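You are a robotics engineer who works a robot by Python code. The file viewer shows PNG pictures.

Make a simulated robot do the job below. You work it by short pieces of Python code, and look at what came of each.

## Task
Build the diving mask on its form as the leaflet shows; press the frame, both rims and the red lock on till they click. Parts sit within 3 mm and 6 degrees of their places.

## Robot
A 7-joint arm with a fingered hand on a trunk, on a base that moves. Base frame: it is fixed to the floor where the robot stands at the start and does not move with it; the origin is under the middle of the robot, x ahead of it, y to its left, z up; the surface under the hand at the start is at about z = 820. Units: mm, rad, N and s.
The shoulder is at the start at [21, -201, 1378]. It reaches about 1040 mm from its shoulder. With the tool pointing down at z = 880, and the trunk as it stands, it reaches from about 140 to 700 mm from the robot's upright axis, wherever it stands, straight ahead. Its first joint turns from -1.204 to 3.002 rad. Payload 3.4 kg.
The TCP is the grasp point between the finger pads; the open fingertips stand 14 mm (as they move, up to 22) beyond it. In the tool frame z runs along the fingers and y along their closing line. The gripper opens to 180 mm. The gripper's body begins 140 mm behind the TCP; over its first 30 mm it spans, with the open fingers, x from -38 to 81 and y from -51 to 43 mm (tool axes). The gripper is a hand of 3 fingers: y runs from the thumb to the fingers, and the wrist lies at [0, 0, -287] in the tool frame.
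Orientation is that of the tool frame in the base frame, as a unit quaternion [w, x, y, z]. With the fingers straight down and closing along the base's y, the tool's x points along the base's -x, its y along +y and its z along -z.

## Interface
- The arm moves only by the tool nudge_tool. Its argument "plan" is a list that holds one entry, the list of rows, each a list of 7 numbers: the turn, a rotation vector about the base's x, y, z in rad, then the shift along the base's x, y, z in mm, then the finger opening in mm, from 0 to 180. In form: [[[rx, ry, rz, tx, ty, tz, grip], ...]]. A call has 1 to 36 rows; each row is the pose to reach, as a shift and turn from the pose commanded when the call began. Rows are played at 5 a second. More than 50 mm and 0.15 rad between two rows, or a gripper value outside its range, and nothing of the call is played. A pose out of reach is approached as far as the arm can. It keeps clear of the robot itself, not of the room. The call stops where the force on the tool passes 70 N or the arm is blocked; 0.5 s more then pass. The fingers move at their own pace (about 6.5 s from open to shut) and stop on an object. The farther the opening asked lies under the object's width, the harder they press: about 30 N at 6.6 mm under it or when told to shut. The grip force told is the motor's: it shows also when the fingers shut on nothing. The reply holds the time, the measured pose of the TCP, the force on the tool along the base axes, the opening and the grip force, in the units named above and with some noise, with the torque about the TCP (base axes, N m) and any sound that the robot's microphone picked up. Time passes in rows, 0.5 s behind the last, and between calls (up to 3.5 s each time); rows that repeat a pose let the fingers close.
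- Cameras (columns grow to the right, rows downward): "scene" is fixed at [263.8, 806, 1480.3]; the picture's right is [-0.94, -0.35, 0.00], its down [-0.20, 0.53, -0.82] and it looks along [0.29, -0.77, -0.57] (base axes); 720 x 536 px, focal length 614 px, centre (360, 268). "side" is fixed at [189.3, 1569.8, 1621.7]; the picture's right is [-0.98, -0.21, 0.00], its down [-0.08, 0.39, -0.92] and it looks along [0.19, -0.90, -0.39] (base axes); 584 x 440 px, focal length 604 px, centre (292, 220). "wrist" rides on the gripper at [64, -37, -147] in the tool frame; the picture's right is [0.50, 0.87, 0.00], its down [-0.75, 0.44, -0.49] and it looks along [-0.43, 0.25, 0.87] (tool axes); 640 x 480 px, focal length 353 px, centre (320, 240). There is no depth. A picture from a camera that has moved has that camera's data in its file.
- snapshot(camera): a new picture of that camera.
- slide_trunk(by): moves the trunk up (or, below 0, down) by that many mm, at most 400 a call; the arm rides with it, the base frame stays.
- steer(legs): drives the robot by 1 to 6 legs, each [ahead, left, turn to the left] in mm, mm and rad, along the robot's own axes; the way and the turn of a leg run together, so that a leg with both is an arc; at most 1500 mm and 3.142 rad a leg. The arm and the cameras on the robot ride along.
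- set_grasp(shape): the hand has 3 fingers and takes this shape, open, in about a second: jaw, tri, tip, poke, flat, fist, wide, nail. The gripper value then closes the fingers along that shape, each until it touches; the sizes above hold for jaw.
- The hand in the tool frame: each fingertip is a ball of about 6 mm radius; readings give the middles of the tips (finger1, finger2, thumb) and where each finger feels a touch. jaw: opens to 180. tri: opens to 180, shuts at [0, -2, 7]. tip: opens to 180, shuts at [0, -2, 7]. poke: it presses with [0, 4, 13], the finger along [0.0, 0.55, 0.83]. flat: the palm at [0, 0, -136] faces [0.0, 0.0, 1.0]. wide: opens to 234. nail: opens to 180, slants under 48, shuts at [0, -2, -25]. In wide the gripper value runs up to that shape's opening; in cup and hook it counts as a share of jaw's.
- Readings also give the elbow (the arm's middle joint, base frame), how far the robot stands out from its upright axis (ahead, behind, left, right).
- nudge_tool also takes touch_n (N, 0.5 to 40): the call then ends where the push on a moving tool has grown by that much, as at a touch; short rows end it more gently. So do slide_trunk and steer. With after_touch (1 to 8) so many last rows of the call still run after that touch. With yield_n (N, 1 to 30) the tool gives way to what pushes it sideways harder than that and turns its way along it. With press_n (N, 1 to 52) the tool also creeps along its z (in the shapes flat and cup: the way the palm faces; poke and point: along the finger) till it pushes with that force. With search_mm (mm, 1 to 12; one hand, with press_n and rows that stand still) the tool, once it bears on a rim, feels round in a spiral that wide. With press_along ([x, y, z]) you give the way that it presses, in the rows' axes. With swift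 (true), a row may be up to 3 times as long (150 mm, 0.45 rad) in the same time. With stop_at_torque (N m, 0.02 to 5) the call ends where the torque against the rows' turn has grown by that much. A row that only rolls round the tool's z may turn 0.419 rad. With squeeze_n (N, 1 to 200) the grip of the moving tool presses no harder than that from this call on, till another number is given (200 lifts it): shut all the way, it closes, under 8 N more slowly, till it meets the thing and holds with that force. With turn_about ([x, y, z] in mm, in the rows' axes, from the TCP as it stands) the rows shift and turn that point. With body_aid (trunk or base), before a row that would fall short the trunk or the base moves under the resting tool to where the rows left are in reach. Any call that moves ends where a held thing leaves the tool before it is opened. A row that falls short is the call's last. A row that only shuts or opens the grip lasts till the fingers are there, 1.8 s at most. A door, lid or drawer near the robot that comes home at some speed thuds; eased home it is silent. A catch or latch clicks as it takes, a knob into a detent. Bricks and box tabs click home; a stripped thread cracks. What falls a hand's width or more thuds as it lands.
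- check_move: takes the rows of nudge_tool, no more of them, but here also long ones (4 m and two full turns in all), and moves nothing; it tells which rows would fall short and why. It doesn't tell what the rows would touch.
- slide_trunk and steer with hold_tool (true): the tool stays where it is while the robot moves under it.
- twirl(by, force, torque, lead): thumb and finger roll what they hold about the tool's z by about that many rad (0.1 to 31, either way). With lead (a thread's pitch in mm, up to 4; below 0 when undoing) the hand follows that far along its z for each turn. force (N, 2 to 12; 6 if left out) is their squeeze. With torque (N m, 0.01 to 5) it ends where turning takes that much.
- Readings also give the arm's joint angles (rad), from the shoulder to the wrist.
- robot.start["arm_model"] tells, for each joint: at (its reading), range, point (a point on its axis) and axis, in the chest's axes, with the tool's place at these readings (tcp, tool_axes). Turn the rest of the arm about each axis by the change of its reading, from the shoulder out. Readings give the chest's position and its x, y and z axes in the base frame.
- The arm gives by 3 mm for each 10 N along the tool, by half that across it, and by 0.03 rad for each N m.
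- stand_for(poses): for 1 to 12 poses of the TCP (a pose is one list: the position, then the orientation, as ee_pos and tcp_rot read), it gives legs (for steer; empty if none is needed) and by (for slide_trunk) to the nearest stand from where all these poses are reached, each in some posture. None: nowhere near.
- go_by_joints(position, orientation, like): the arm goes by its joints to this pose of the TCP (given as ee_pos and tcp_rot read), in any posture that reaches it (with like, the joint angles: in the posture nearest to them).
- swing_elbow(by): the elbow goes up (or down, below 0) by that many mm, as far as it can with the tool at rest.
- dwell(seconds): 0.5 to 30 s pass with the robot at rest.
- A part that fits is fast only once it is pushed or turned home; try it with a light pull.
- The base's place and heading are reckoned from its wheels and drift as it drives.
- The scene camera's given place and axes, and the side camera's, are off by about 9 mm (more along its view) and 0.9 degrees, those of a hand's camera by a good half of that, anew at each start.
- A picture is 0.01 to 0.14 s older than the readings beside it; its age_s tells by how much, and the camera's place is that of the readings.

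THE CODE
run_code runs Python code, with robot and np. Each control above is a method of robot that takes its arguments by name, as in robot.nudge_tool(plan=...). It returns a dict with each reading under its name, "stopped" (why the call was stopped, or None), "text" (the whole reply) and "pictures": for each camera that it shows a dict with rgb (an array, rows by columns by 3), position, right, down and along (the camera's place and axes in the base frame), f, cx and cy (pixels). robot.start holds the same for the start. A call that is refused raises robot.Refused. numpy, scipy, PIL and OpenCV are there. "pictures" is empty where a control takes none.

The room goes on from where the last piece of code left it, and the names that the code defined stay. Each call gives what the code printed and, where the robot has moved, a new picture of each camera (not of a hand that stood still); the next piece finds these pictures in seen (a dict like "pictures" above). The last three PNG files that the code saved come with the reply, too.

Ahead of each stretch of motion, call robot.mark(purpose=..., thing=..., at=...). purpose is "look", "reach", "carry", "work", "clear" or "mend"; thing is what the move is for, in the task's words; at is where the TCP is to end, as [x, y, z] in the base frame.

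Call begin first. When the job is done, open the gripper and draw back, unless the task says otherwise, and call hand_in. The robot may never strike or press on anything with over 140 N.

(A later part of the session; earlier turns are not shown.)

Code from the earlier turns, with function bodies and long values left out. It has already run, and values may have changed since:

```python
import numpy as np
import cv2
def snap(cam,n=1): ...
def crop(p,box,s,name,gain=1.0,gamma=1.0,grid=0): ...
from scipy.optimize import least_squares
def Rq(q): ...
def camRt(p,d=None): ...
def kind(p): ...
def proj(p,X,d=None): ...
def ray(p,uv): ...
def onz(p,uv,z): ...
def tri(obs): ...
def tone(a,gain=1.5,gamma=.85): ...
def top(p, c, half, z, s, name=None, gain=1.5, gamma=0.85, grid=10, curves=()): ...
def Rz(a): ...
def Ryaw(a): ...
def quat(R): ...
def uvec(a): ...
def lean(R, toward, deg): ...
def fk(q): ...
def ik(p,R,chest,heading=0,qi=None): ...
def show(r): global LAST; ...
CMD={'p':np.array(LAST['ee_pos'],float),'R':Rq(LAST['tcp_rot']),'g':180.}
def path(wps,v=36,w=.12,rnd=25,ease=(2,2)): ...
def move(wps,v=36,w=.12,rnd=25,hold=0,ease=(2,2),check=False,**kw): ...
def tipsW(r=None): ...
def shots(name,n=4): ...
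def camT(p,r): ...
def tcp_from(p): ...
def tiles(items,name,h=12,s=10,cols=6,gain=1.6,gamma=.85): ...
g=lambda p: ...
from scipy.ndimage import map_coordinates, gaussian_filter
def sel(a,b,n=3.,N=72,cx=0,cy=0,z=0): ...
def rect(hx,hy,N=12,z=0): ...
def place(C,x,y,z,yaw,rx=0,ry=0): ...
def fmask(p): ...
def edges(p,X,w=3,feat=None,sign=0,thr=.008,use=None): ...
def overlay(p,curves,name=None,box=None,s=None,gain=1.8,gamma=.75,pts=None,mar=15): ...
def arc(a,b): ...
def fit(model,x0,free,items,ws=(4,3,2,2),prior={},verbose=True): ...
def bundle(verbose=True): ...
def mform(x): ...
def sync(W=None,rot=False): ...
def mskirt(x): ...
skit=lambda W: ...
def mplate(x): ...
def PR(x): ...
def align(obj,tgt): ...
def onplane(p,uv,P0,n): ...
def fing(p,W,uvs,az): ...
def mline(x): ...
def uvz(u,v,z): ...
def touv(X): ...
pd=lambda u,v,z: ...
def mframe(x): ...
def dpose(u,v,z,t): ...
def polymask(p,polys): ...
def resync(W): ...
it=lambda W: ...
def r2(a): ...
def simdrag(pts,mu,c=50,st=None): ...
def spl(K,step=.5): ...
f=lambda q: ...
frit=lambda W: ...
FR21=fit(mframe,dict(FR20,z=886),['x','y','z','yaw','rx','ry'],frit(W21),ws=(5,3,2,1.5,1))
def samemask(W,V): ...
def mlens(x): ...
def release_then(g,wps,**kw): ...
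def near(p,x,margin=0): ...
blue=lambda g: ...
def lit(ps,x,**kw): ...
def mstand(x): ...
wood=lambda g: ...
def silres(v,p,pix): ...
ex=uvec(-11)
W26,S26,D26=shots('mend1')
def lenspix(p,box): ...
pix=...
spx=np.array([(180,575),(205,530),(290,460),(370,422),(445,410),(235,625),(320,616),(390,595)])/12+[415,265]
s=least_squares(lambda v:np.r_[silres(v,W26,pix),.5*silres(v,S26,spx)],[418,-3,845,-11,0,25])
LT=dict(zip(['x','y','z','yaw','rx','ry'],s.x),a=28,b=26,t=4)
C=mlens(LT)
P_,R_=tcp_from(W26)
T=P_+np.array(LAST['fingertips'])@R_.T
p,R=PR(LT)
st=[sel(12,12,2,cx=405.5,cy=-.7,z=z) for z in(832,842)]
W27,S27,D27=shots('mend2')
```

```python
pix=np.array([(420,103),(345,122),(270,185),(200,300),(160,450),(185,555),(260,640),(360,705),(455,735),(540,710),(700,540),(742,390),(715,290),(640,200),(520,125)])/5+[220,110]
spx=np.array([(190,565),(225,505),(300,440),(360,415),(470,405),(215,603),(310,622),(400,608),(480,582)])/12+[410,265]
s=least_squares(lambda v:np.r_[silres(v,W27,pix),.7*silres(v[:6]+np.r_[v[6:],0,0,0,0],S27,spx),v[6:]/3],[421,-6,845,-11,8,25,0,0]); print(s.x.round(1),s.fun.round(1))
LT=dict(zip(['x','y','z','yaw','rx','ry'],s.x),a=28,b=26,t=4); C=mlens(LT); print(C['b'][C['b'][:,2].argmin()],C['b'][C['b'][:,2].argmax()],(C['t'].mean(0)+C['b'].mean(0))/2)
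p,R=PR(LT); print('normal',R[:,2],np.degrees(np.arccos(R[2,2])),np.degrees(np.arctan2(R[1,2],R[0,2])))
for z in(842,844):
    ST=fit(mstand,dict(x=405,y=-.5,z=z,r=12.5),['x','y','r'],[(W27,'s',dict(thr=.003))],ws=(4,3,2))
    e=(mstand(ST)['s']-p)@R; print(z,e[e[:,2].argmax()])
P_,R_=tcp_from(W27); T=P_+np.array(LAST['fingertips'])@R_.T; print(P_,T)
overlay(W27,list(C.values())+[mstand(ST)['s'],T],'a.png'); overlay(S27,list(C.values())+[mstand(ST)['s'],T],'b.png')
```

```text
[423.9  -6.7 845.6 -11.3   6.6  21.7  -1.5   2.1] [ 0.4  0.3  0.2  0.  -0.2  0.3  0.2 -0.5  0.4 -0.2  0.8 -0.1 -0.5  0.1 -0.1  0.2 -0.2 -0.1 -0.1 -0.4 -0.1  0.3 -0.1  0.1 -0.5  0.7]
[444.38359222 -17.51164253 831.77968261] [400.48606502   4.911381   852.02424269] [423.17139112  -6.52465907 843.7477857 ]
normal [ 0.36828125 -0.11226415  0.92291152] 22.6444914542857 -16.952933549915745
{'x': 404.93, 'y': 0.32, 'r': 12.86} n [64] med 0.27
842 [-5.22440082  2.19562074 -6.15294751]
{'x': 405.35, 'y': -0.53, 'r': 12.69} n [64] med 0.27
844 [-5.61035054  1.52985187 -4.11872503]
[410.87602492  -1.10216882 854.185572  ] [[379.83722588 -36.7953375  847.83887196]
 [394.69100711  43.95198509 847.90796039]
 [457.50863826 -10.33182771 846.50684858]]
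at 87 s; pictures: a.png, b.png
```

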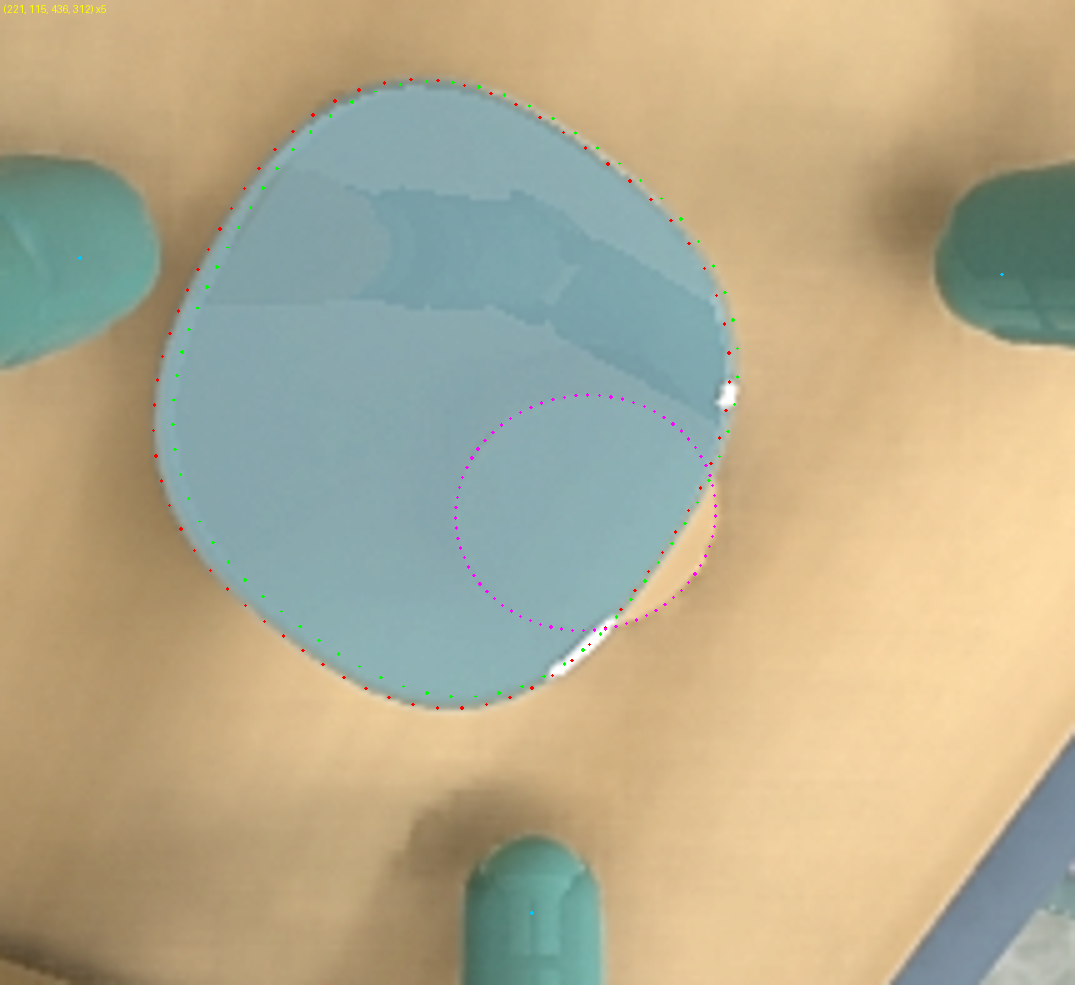

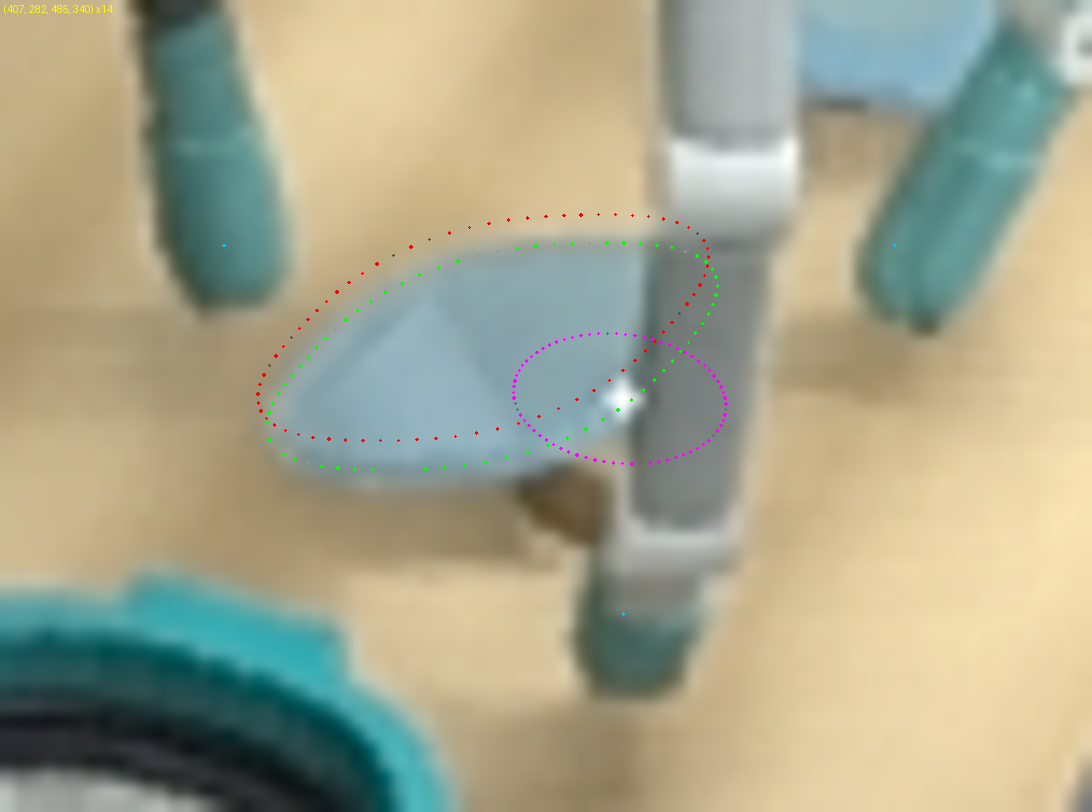

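```python
resync(W27)
SC=np.array([405.4,-.5,0]); fl=uvec(-18)
th=lambda rho,z:SC+rho*fl-47.3*uvec(-10.7)+[0,0,z]
print(CMD['p'],th(53,853))
robot.mark(purpose='mend',thing='first lens: push it back onto its stand',at=th(32.5,855).tolist())
r=move([(th(51,847),None,None),(th(36,847),None,None),(th(32.5,855.5),None,None)],v=2.2,rnd=2,touch_n=4,ease=(0,1))
W28,S28,D28=shots('mend3')
crop(W28,(200,90,420,300),5,'a.png',1.8,.8,10); crop(S28,(410,265,500,335),12,'b.png',1.8,.8)
```

```text
[410.62805361  -1.11873793 853.428524  ] [409.32841009  -8.09586979 853.        ]
clock: 90.5
ee_pos: [389.9, -1.8, 856.0]
tcp_rot: [0.001, -0.638, 0.77, -0.002]
wrist_force: [0.0, 0.5, 0.7]
wrist_torque: [0.01, -0.02, -0.01]
finger_gap: 81.5
gripper_force: 0.1
shape: jaw
fingertips: [[40.9, 23.8, 6.2], [-41.2, 24.4, 6.2], [0.3, -47.5, 7.9]]
joint angles: [1.138, 1.026, -1.337, 2.112, -1.868, 1.55, 1.248]
joints allow a turn about the tool's z of: [1.745, -4.189]
robot x, y, heading: [8.6, 186.1, 0.006]
err [ 0.1 -0.   0.5] [-0.1  -0.23  0.29]
at 90 s; pictures: scene, wrist, side, a.png, b.png
```

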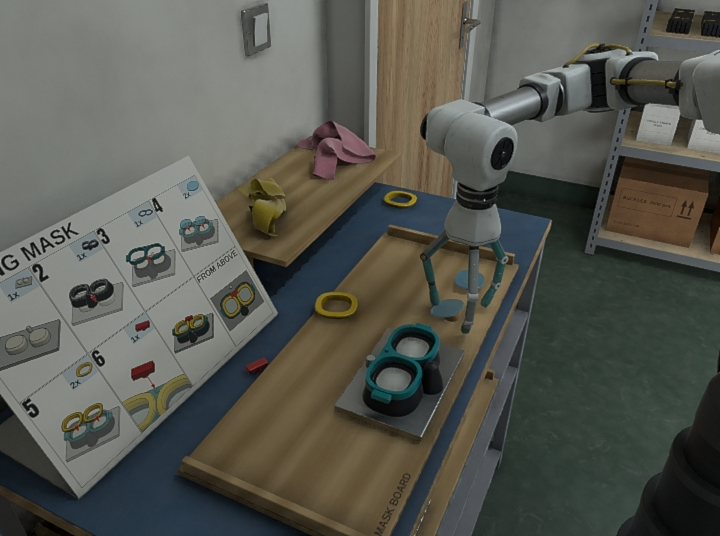

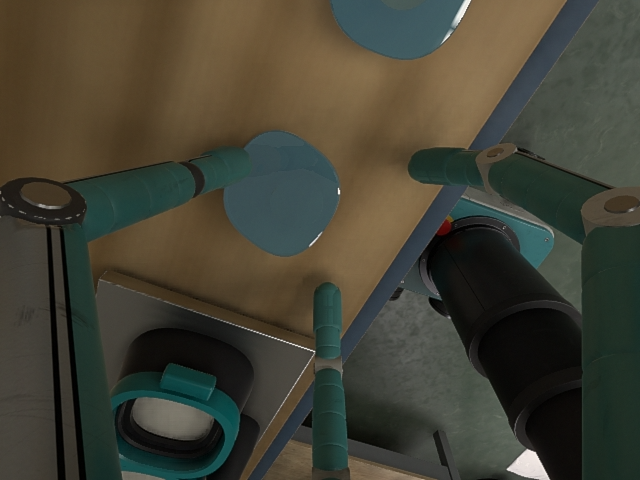

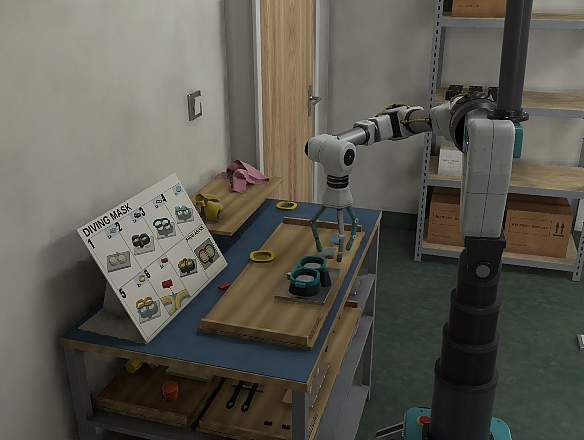

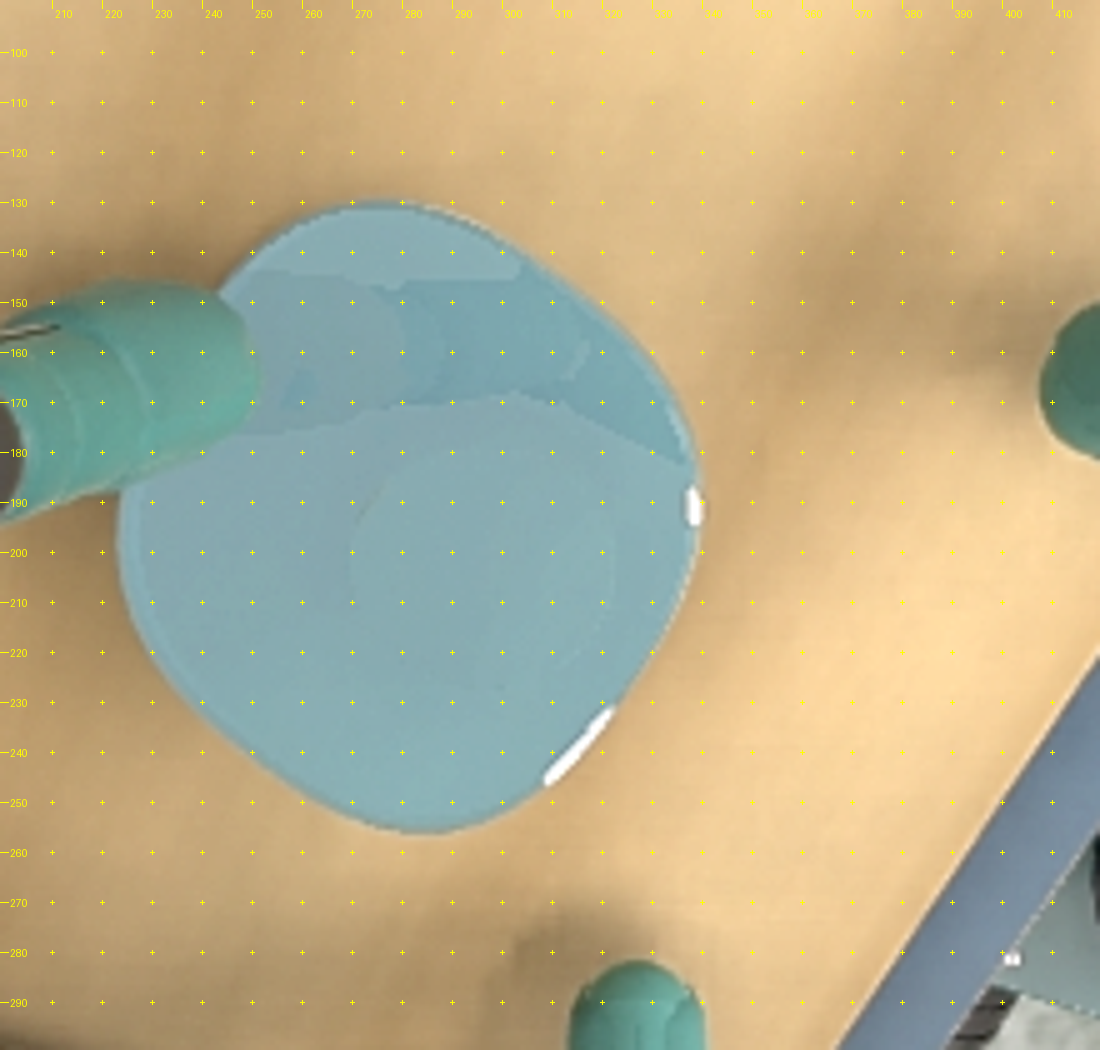

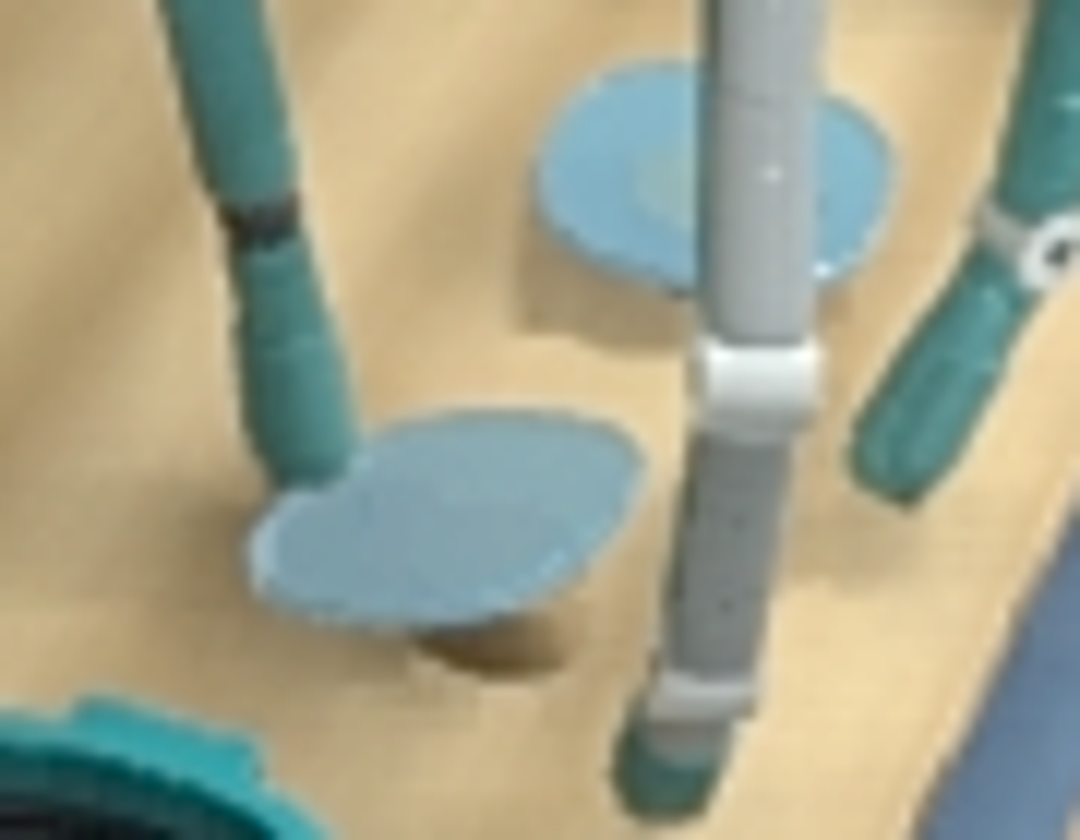

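```python
pix=np.array([(375,198),(300,218),(225,283),(116,540),(135,630),(200,720),(300,797),(420,835),(510,810),(620,700),(680,600),(703,505),(675,400),(600,310),(480,223)])/5+[200,90]
spx=np.array([(243,555),(275,505),(380,425),(480,405),(600,417),(647,465),(600,550),(510,612),(400,632),(280,608)])/12+[410,265]
s=least_squares(lambda v:np.r_[silres(v,W28,pix),.7*silres(v[:6]+np.r_[v[6:],0,0,0,0],S28,spx),v[6:]/3],[415,-4,847,-11,5,20,0,0]); print(s.x.round(1),s.fun.round(1))
LT=dict(zip(['x','y','z','yaw','rx','ry'],s.x),a=28,b=26,t=4); C=mlens(LT); print(C['b'][C['b'][:,2].argmin()],C['b'][C['b'][:,2].argmax()],(C['t'].mean(0)+C['b'].mean(0))/2)
p,R=PR(LT); print('normal',np.degrees(np.arccos(R[2,2])),np.degrees(np.arctan2(R[1,2],R[0,2])))
ST=fit(mstand,dict(x=405,y=-.5,z=844,r=12.5),['x','y','r'],[(W28,'s',dict(thr=.002))],ws=(4,3,2))
e=(mstand(ST)['s']-p)@R; print(e[e[:,2].argmax()])
P_,R_=tcp_from(W28); T=P_+np.array(LAST['fingertips'])@R_.T; print(P_,(T-p)@R)
```

```text
[415.   -3.5 848.4 -13.9   5.2  19.7  -1.3   1.2] [ 0.8  0.2 -0.2 -0.2  0.   0.2 -0.1 -0.2  0.3  0.2 -0.   0.3 -0.4 -0.5  0.1  0.1 -0.1 -0.  -0.2 -0.4  0.1  0.2  0.2  0.2 -0.4 -0.4  0.4]
[436.7804305  -11.15760415 835.58111229] [390.57213485   4.91932796 853.690761  ] [414.34917855  -3.2971411  846.51091027]
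normal 20.36630642578693 -14.81721004104936
{'x': 405.16, 'y': -0.99, 'r': 12.72} n [64] med 0.3
[ 3.91702937 -0.22315028 -3.22310597]
[389.48415628  -1.57361609 854.78805764] [[-43.95287606 -46.47006482 -15.87922145]
 [-48.55928497  35.4709042  -18.16576627]
 [ 21.29667787  -2.0202743    6.5183626 ]]
at 90 s; pictures: none, as the robot has not moved
```

```python
p0=CMD['p'].copy(); gp=np.array([413.7,-3,864])-2*uvec(-13)
robot.mark(purpose='reach',thing='first lens',at=[gp[0],gp[1],854.3])
r=move([(p0+[-.5,0,11],None,None),(gp,Ryaw(77),68)],v=3.5,rnd=2,ease=(0,1))
W29,S29,D29=shots('mend4'); print(tcp_from(W29)[0]-CMD['p'])
x0=dict(x=413.7,y=-3,z=848,yaw=-13,a=28,b=26,t=4)
L29=fit(mlens,x0,['x','y','z','yaw'],lit((W29,),x0,feat=wood),ws=(8,5,3,2))
fit(mlens,L29,['x','y','z','yaw'],lit((W29,),x0),ws=(3,2))
ST=fit(mstand,dict(x=405,y=-.5,z=844,r=12.5),['x','y','r'],[(W29,'s',dict(thr=.002))],ws=(4,3,2))
overlay(W29,list(mlens(L29).values())+[mstand(ST)['s']],'a.png',mar=40); crop(S29,(410,265,500,335),12,'b.png',1.8,.8)
```

```text
clock: 93.1
ee_pos: [410.6, -2.4, 864.1]
tcp_rot: [0.0, -0.626, 0.78, -0.002]
wrist_force: [0.4, 0.4, -0.3]
wrist_torque: [-0.02, 0.01, -0.02]
finger_gap: 67.8
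gripper_force: 0.1
shape: jaw
fingertips: [[34.9, 19.5, 6.7], [-33.4, 19.4, 7.5], [-0.6, -41.5, 7.5]]
joint angles: [1.157, 1.002, -1.318, 2.053, -1.843, 1.573, 1.239]
joints allow a turn about the tool's z of: [1.745, -4.189]
robot x, y, heading: [8.6, 186.1, 0.006]
err [-1.2  0.2  0.1] [-0.18 -0.14  0.5 ]
[-1.46133305  0.30269665 -0.79511575]
{'x': 412.94, 'y': -3.16, 'z': 846.19, 'yaw': -14.78} n [44, 28] med 0.2
{'x': 412.72, 'y': -2.73, 'z': 844.99, 'yaw': -14.12} n [44, 28] med 0.25
{'x': 405.14, 'y': -1.42, 'r': 12.46} n [72] med 0.11
at 93 s; pictures: scene, wrist, side, a.png, b.png
```

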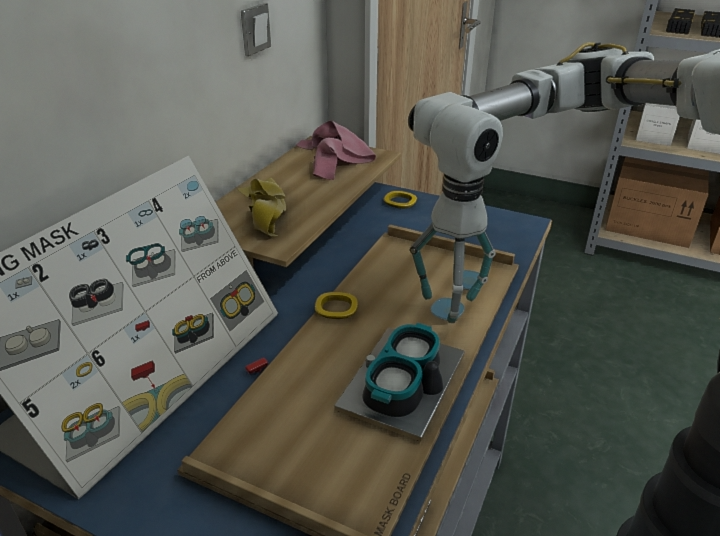

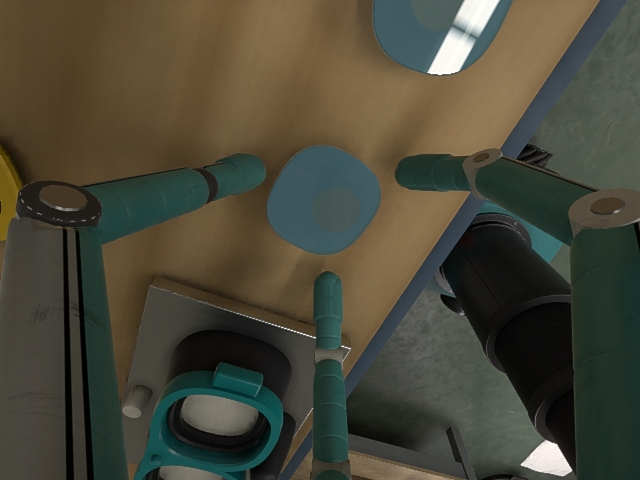

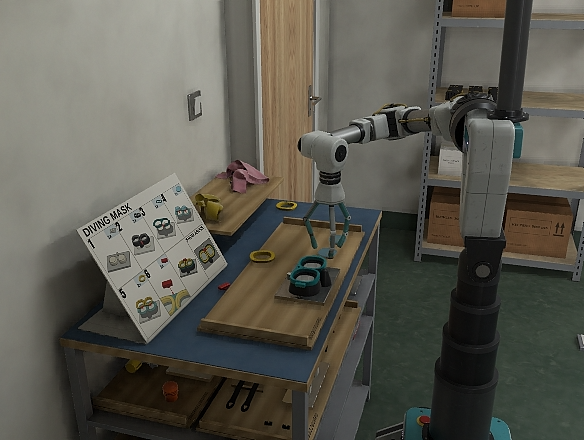

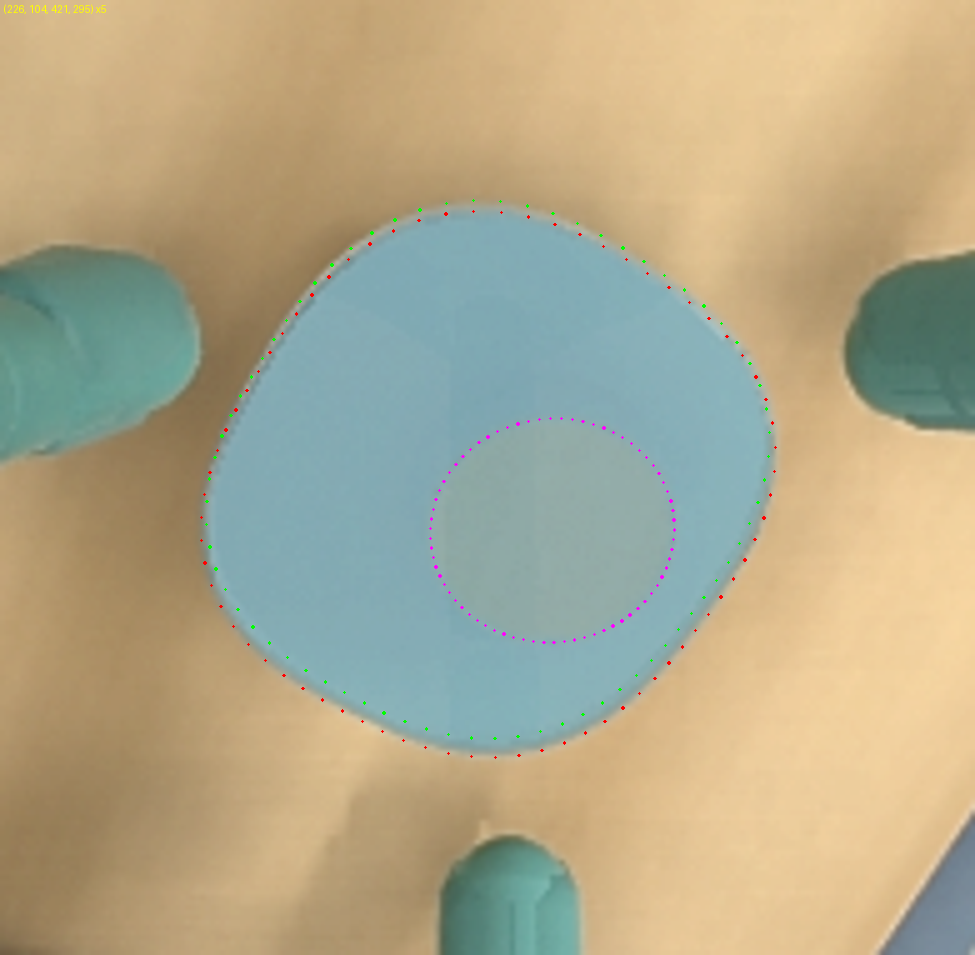

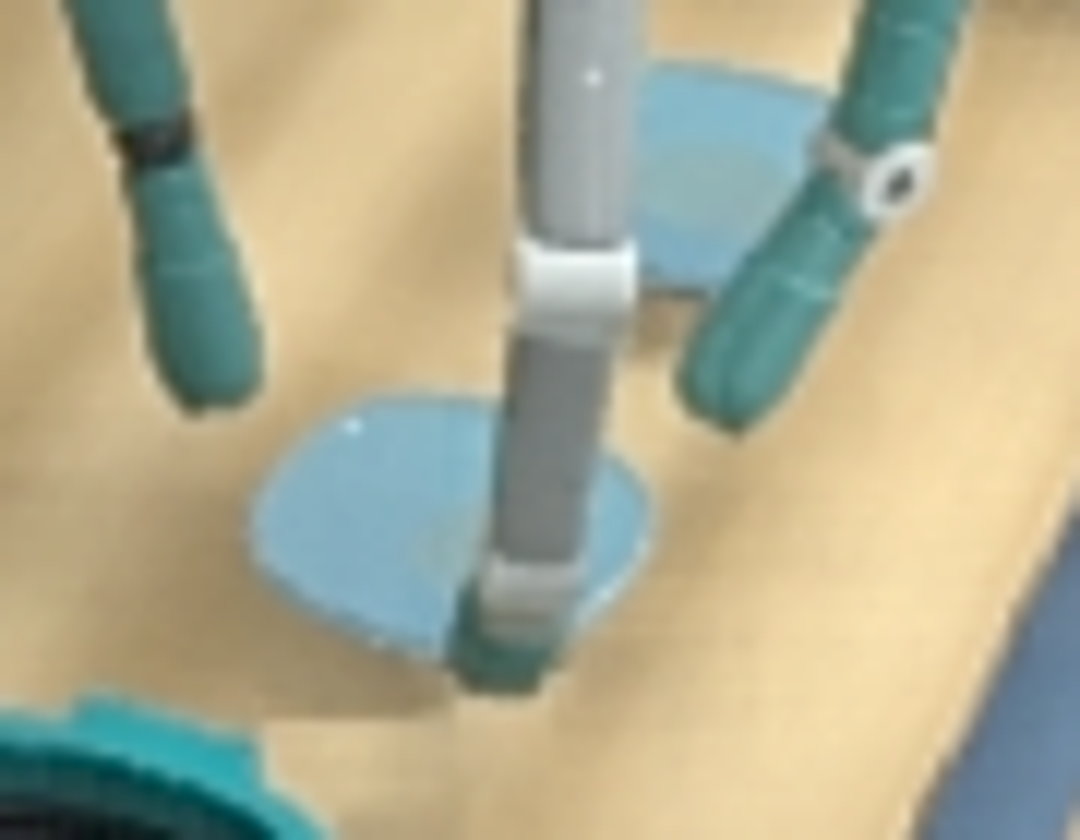

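```python
resync(W29)
gp=np.array([413.1,-3.3,854.0])-2*uvec(-14.5)
r=move([(gp,Ryaw(75.3),61)],v=5,ease=(0,1))
r=move([(None,None,46)],hold=2,squeeze_n=4)
W30,S30,D30=shots('lens2grip2'); print(tcp_from(W30)[0]-CMD['p'])
crop(W30,(230,110,430,290),5,'a.png',1.8,.8); crop(S30,(410,265,500,335),12,'b.png',1.8,.8)
```

```text
clock: 94.3
ee_pos: [410.9, -3.7, 855.1]
tcp_rot: [0.0, -0.613, 0.79, -0.002]
wrist_force: [0.2, 0.3, -0.1]
wrist_torque: [0.01, 0.02, 0.03]
finger_gap: 61.1
gripper_force: 0.1
shape: jaw
fingertips: [[32.4, 17.7, 7.5], [-32.6, 18.1, 7.5], [-1.3, -37.0, 7.2]]
joint angles: [1.14, 1.0, -1.321, 2.042, -1.859, 1.557, 1.265]
joints allow a turn about the tool's z of: [1.745, -4.189]
robot x, y, heading: [8.6, 186.1, 0.006]
err [-0.3 -0.9  1.1] [-0.18 -0.14  0.32]
clock: 95.4
ee_pos: [410.8, -3.6, 855.3]
tcp_rot: [0.001, -0.613, 0.79, -0.001]
wrist_force: [0.4, -0.5, 0.0]
mean force: [-0.07, 0.05, 0.01]
wrist_torque: [-0.04, 0.0, -0.02]
finger_gap: 52.6
gripper_force: 4.4
shape: jaw
fingertips: [[26.9, 16.9, 6.4], [-28.1, 17.0, 6.9], [-0.4, -32.2, 7.8]]
touch: [[22.8, 14.0, 8.2], [-24.2, 14.4, 8.1], [0.8, -27.0, 7.6]]
joint angles: [1.141, 1.0, -1.321, 2.042, -1.857, 1.557, 1.265]
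joints allow a turn about the tool's z of: [1.745, -4.189]
robot x, y, heading: [8.5, 186.1, 0.006]
err [-0.4 -0.8  1.3] [-0.02 -0.16  0.32]
[ 0.41951878 -0.42286653  1.08986119]
at 95 s; pictures: scene, wrist, side, a.png, b.png
```

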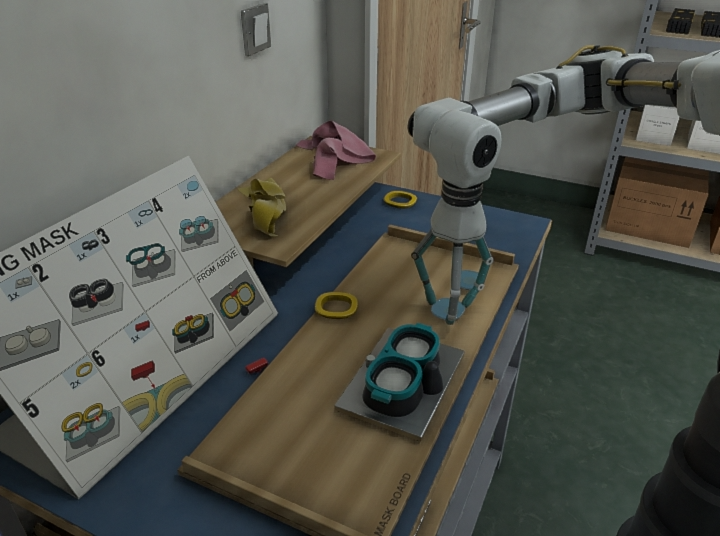

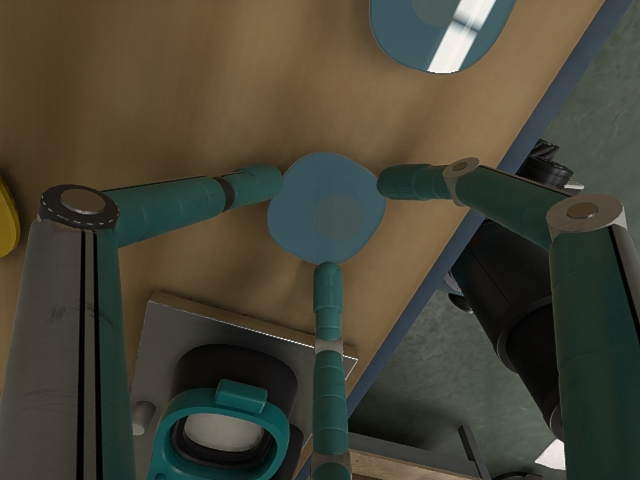

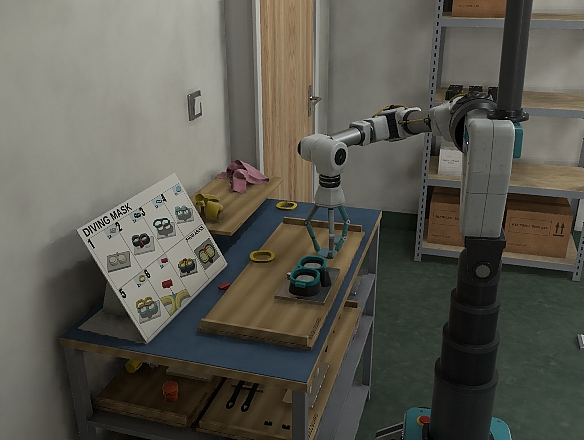

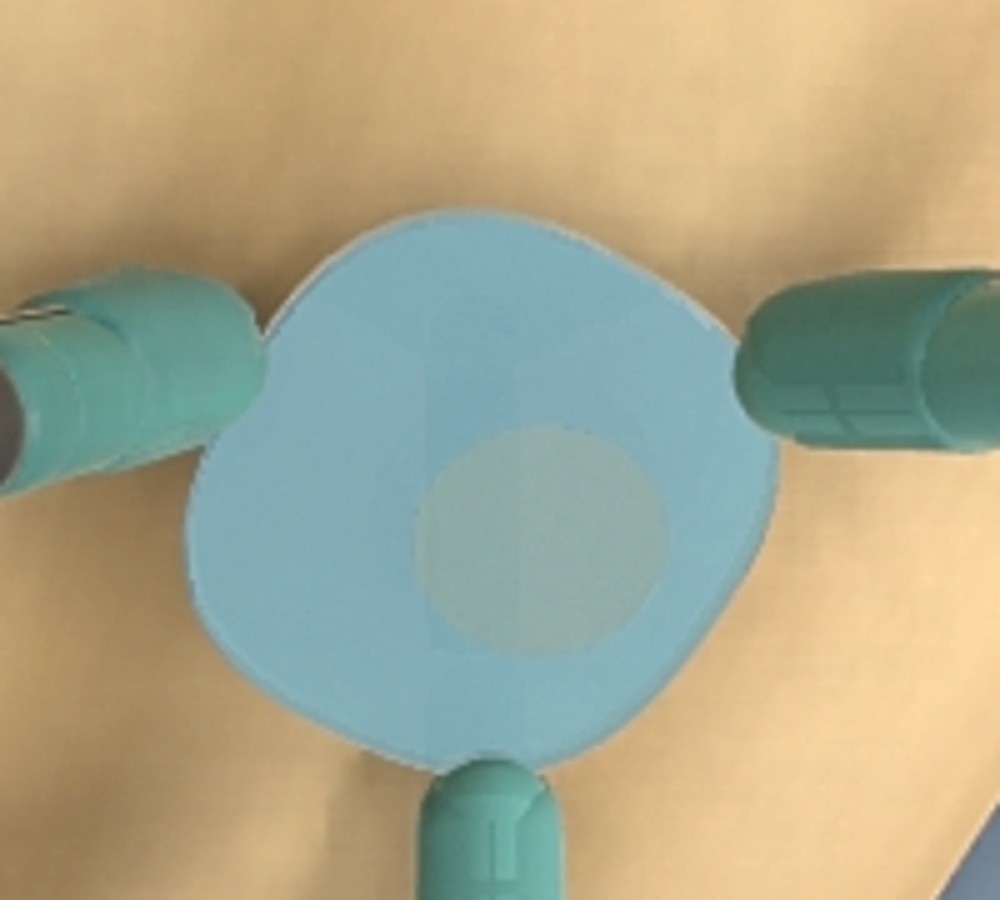

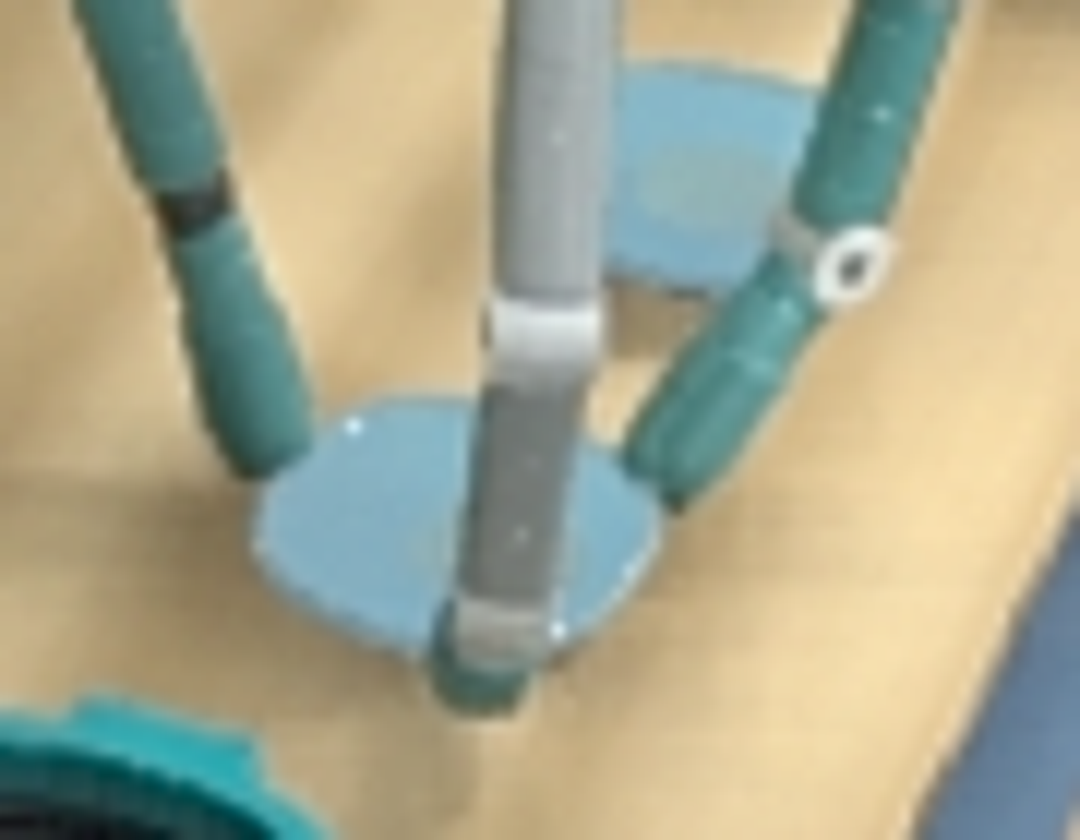

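```python
resync(W30)
x0=dict(L29,z=848,rx=0,ry=0)
L30=fit(mlens,x0,['x','y','z','yaw'],lit((W30,),x0,feat=wood),ws=(8,5,3,2))
MY=-4.9; MC=np.array([437.3,177.2,0]); EL=MC+36.7*uvec(90+MY); ER=MC-36.7*uvec(90+MY)
p,R=align(L30,dict(x=EL[0],y=EL[1],z=L30['z'],yaw=MY)); p[2]=902
robot.mark(purpose='carry',thing='first lens',at=[p[0],p[1],899])
p0=CMD['p'].copy()
r=move([(p0+[0,0,25],None,None),(p0+[3,30,62],None,None),(p+[0,0,15],R,None),(p,None,None)],v=16,rnd=14,ease=(3,3))
W31,S31,D31=shots('lens2over'); print(tcp_from(W31)[0]-CMD['p']); resync(W31)
crop(W31,(220,100,450,320),5,'a.png',2,.8); crop(S31,(350,320,460,420),10,'b.png',1.8,.8)
```

```text
{'x': 412.93, 'y': -3.64, 'z': 847.36, 'yaw': -14.5} n [32, 18] med 0.13
clock: 100.1
ee_pos: [439.5, 214.3, 900.9]
tcp_rot: [0.001, -0.675, 0.738, -0.005]
wrist_force: [-0.4, -0.6, -0.3]
wrist_torque: [-0.02, -0.02, 0.0]
finger_gap: 45.1
gripper_force: 0.1
shape: jaw
fingertips: [[25.1, 13.8, 7.0], [-24.7, 14.5, 7.0], [0.6, -28.2, 7.6]]
joint angles: [1.283, 0.405, -1.358, 1.796, -1.848, 1.717, 1.428]
joints allow a turn about the tool's z of: [1.571, -4.363]
robot x, y, heading: [8.6, 186.1, 0.006]
stopped in row 21: the held thing left the tool; the commanded pose is now the measured one
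STOPPED: stopped in row 21: the held thing left the tool; the commanded pose is now the measured one
err [ 0.9  0.4 -1.1] [-0.35 -0.47 -0.01]
[-1.54360624  0.35933442  1.48021573]
at 100 s; pictures: scene, wrist, side, a.png, b.png
```

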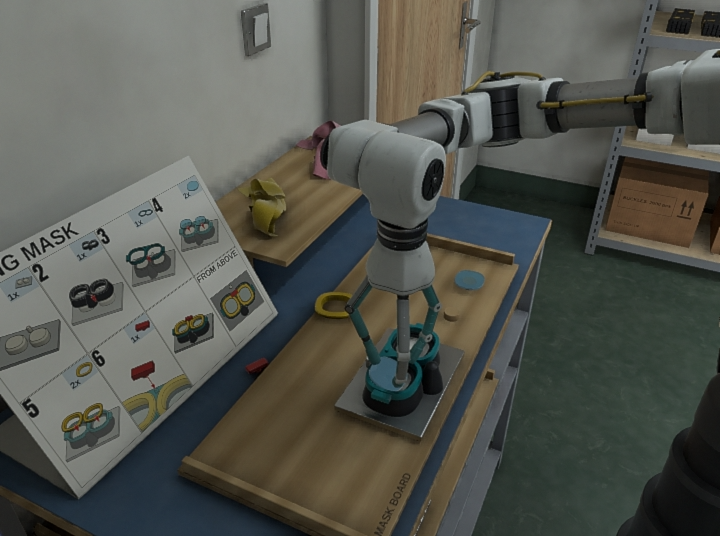

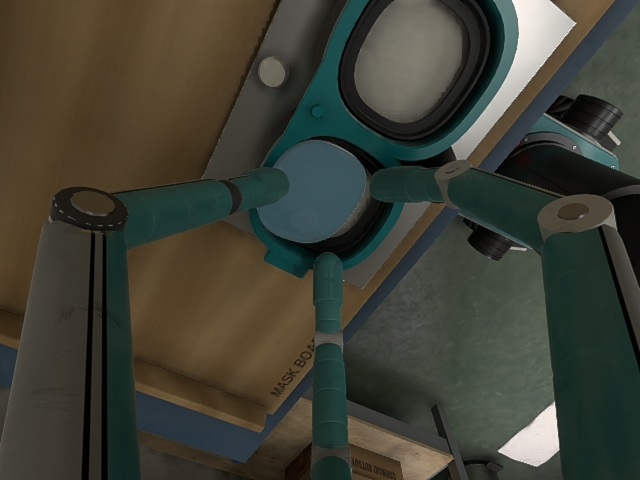

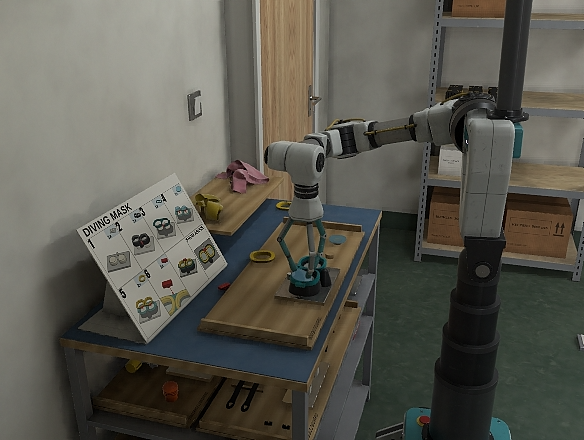

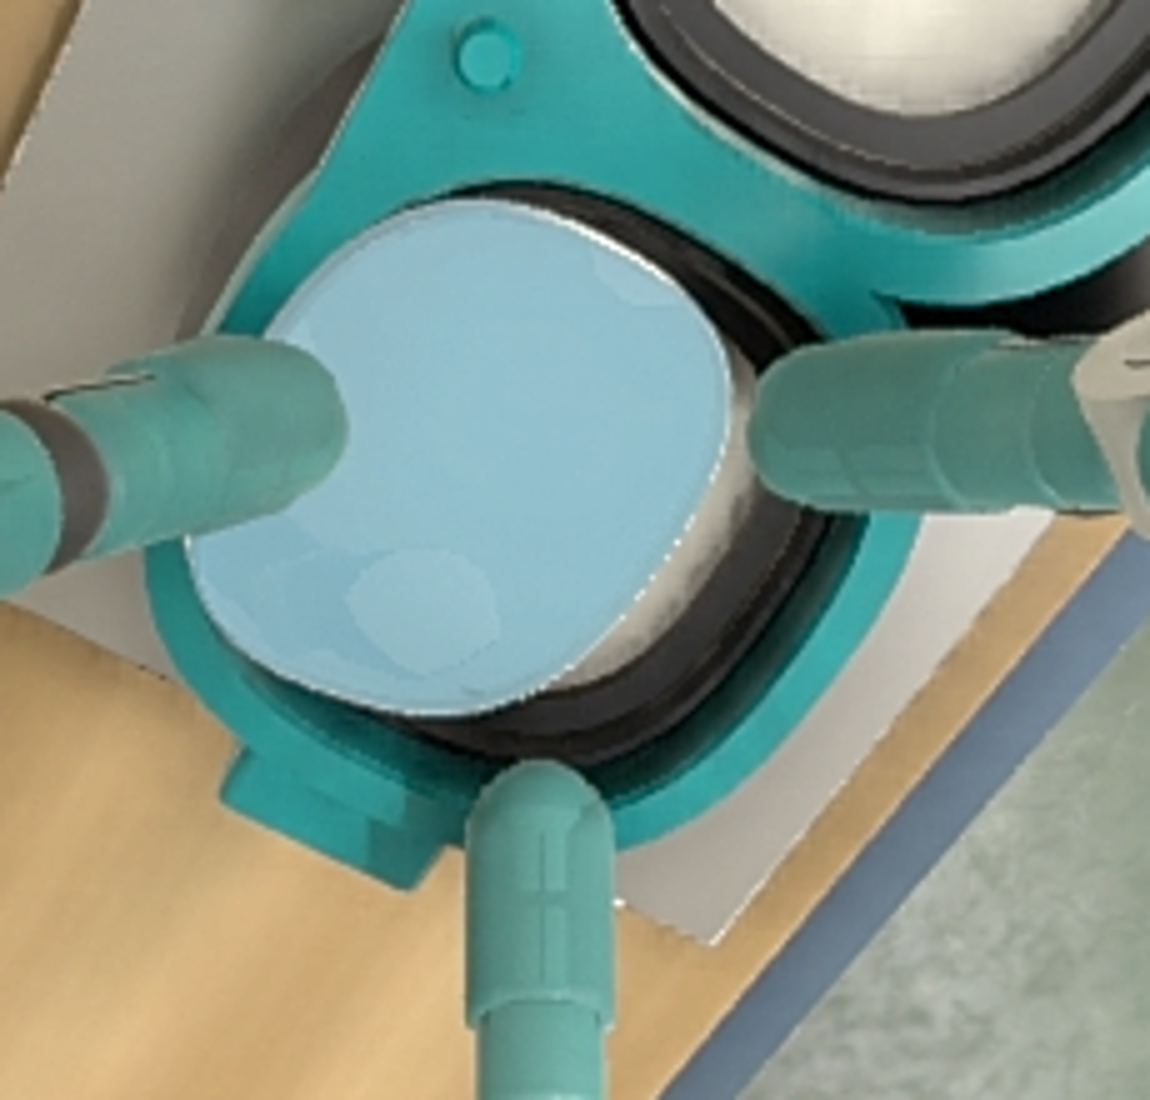

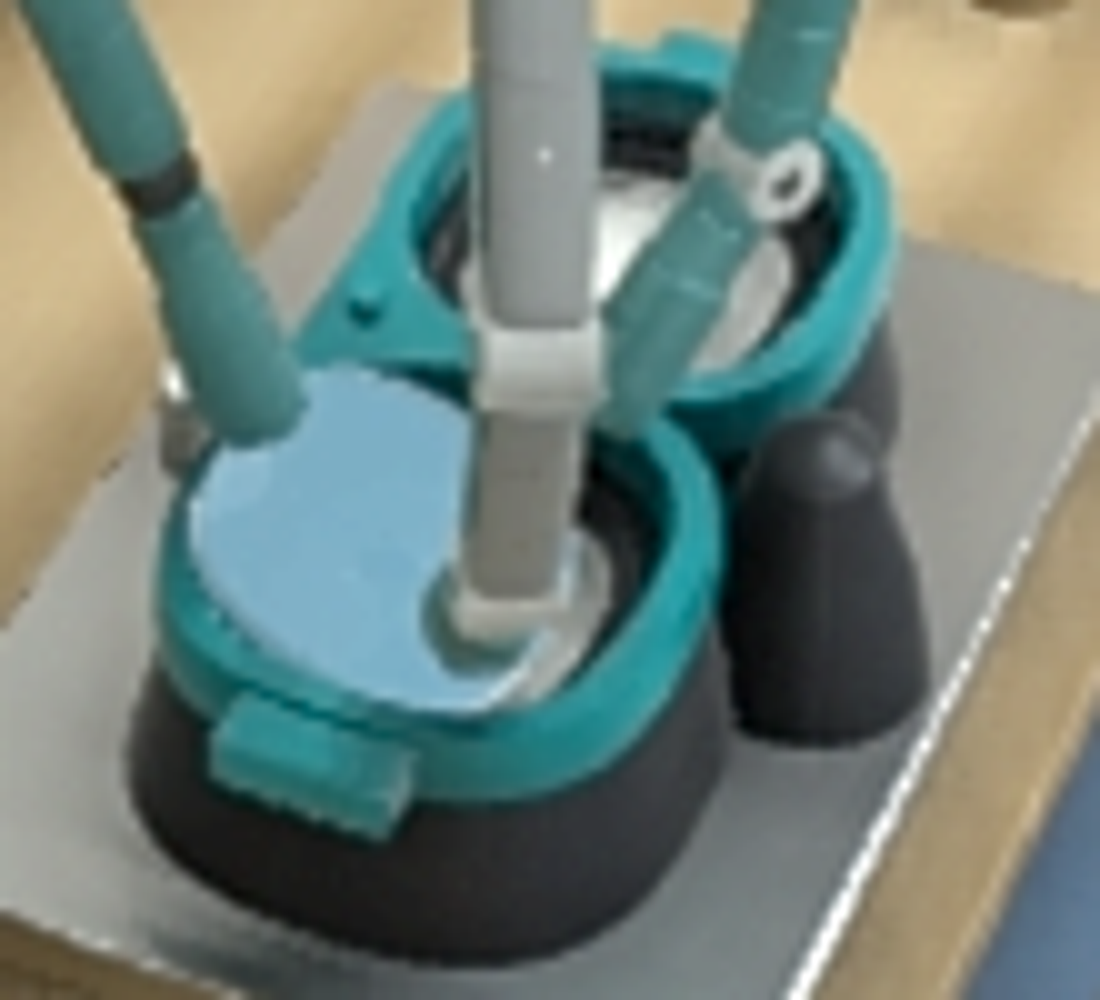

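```python
pix=np.array([(475,197),(380,220),(310,275),(262,338),(184,540),(205,610),(270,675),(350,706),(430,716),(540,690),(640,597),(705,500),(731,405),(715,325),(660,265),(570,217)])/5+[220,100]
spx=np.array([(188,515),(205,470),(310,368),(345,363),(420,380),(465,405),(220,600),(300,670),(400,705),(480,710),(545,640),(585,550)])/10+[350,320]
s=least_squares(lambda v:np.r_[silres(v,W31,pix),.7*silres(v[:6]+np.r_[v[6:],0,0,0,0],S31,spx),v[6:]/3],[448,213,882,-5,0,-15,0,0]); print(s.x.round(1),s.fun.round(1))
LT=dict(zip(['x','y','z','yaw','rx','ry'],s.x),a=28,b=26,t=4); C=mlens(LT)
polymask(W31,[[(100,190),(222,178),(250,168),(275,166),(291,182),(284,198),(240,215),(125,250)],[(368,185),(378,168),(435,165),(455,158),(640,190),(640,300),(540,250),(445,205),(380,203)],[(312,262),(328,250),(344,262),(348,480),(310,480)]])
FR31=fit(mframe,dict(FR21,rx=0,ry=0,z=884.5),['x','y','z','yaw'],[(W31,'Li',dict(use=arc(150,320))),(W31,'Ri',dict(use=arc(60,200))),(W31,'L',dict(use=arc(15,65)|arc(135,200))),(W31,'R',dict(use=arc(125,220)))],ws=(5,3,2,1.5,1))
p,R=PR(FR31); loc=lambda X:((np.asarray(X)-p)@R).round(1)
print(loc(C['b'][::6])); print('centre',loc(PR(LT)[0]))
P_,R_=tcp_from(W31); print(P_,loc(P_+np.array(LAST['fingertips'])@R_.T))
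overlay(W31,list(C.values())+[mframe(FR31)[k] for k in('L','Li','Ri')],'a.png')
```

```text
[445.9 213.8 881.6  -5.9  -0.8 -21.2  -0.2   1.2] [-0.3 -0.1 -0.1 -0.1  0.5  0.1  0.1  0.3 -0.4 -0.  -0.   0.3 -0.4  0.3  0.5  0.   0.5  0.3 -0.4 -0.4 -0.2 -0.2  0.   0.1 -0.8  0.1  0.1  0.5 -0.1  0.4]
{'x': 435.35, 'y': 177.49, 'z': 884.27, 'yaw': -5.45} n [27, 19, 19, 19] med 0.19
[[ 32.7  36.9   3. ]
 [ 31.1  50.9   2.7]
 [ 22.2  62.4  -0.4]
 [  8.5  65.2  -5.7]
 [ -5.1  62.8 -11. ]
 [-14.1  51.5 -14.8]
 [-15.8  37.5 -15.8]
 [-14.2  23.5 -15.5]
 [ -5.3  12.  -12.3]
 [  8.4   9.2  -7. ]
 [ 22.   11.7  -1.7]
 [ 31.   22.9   2.1]]
centre [ 7.  37.1 -2.6]
[437.95639376 214.65933442 902.38021573] [[-14.5  12.   11.1]
 [-15.6  61.8  10.9]
 [ 27.3  36.8  10.7]]
at 100 s; pictures: a.png
```

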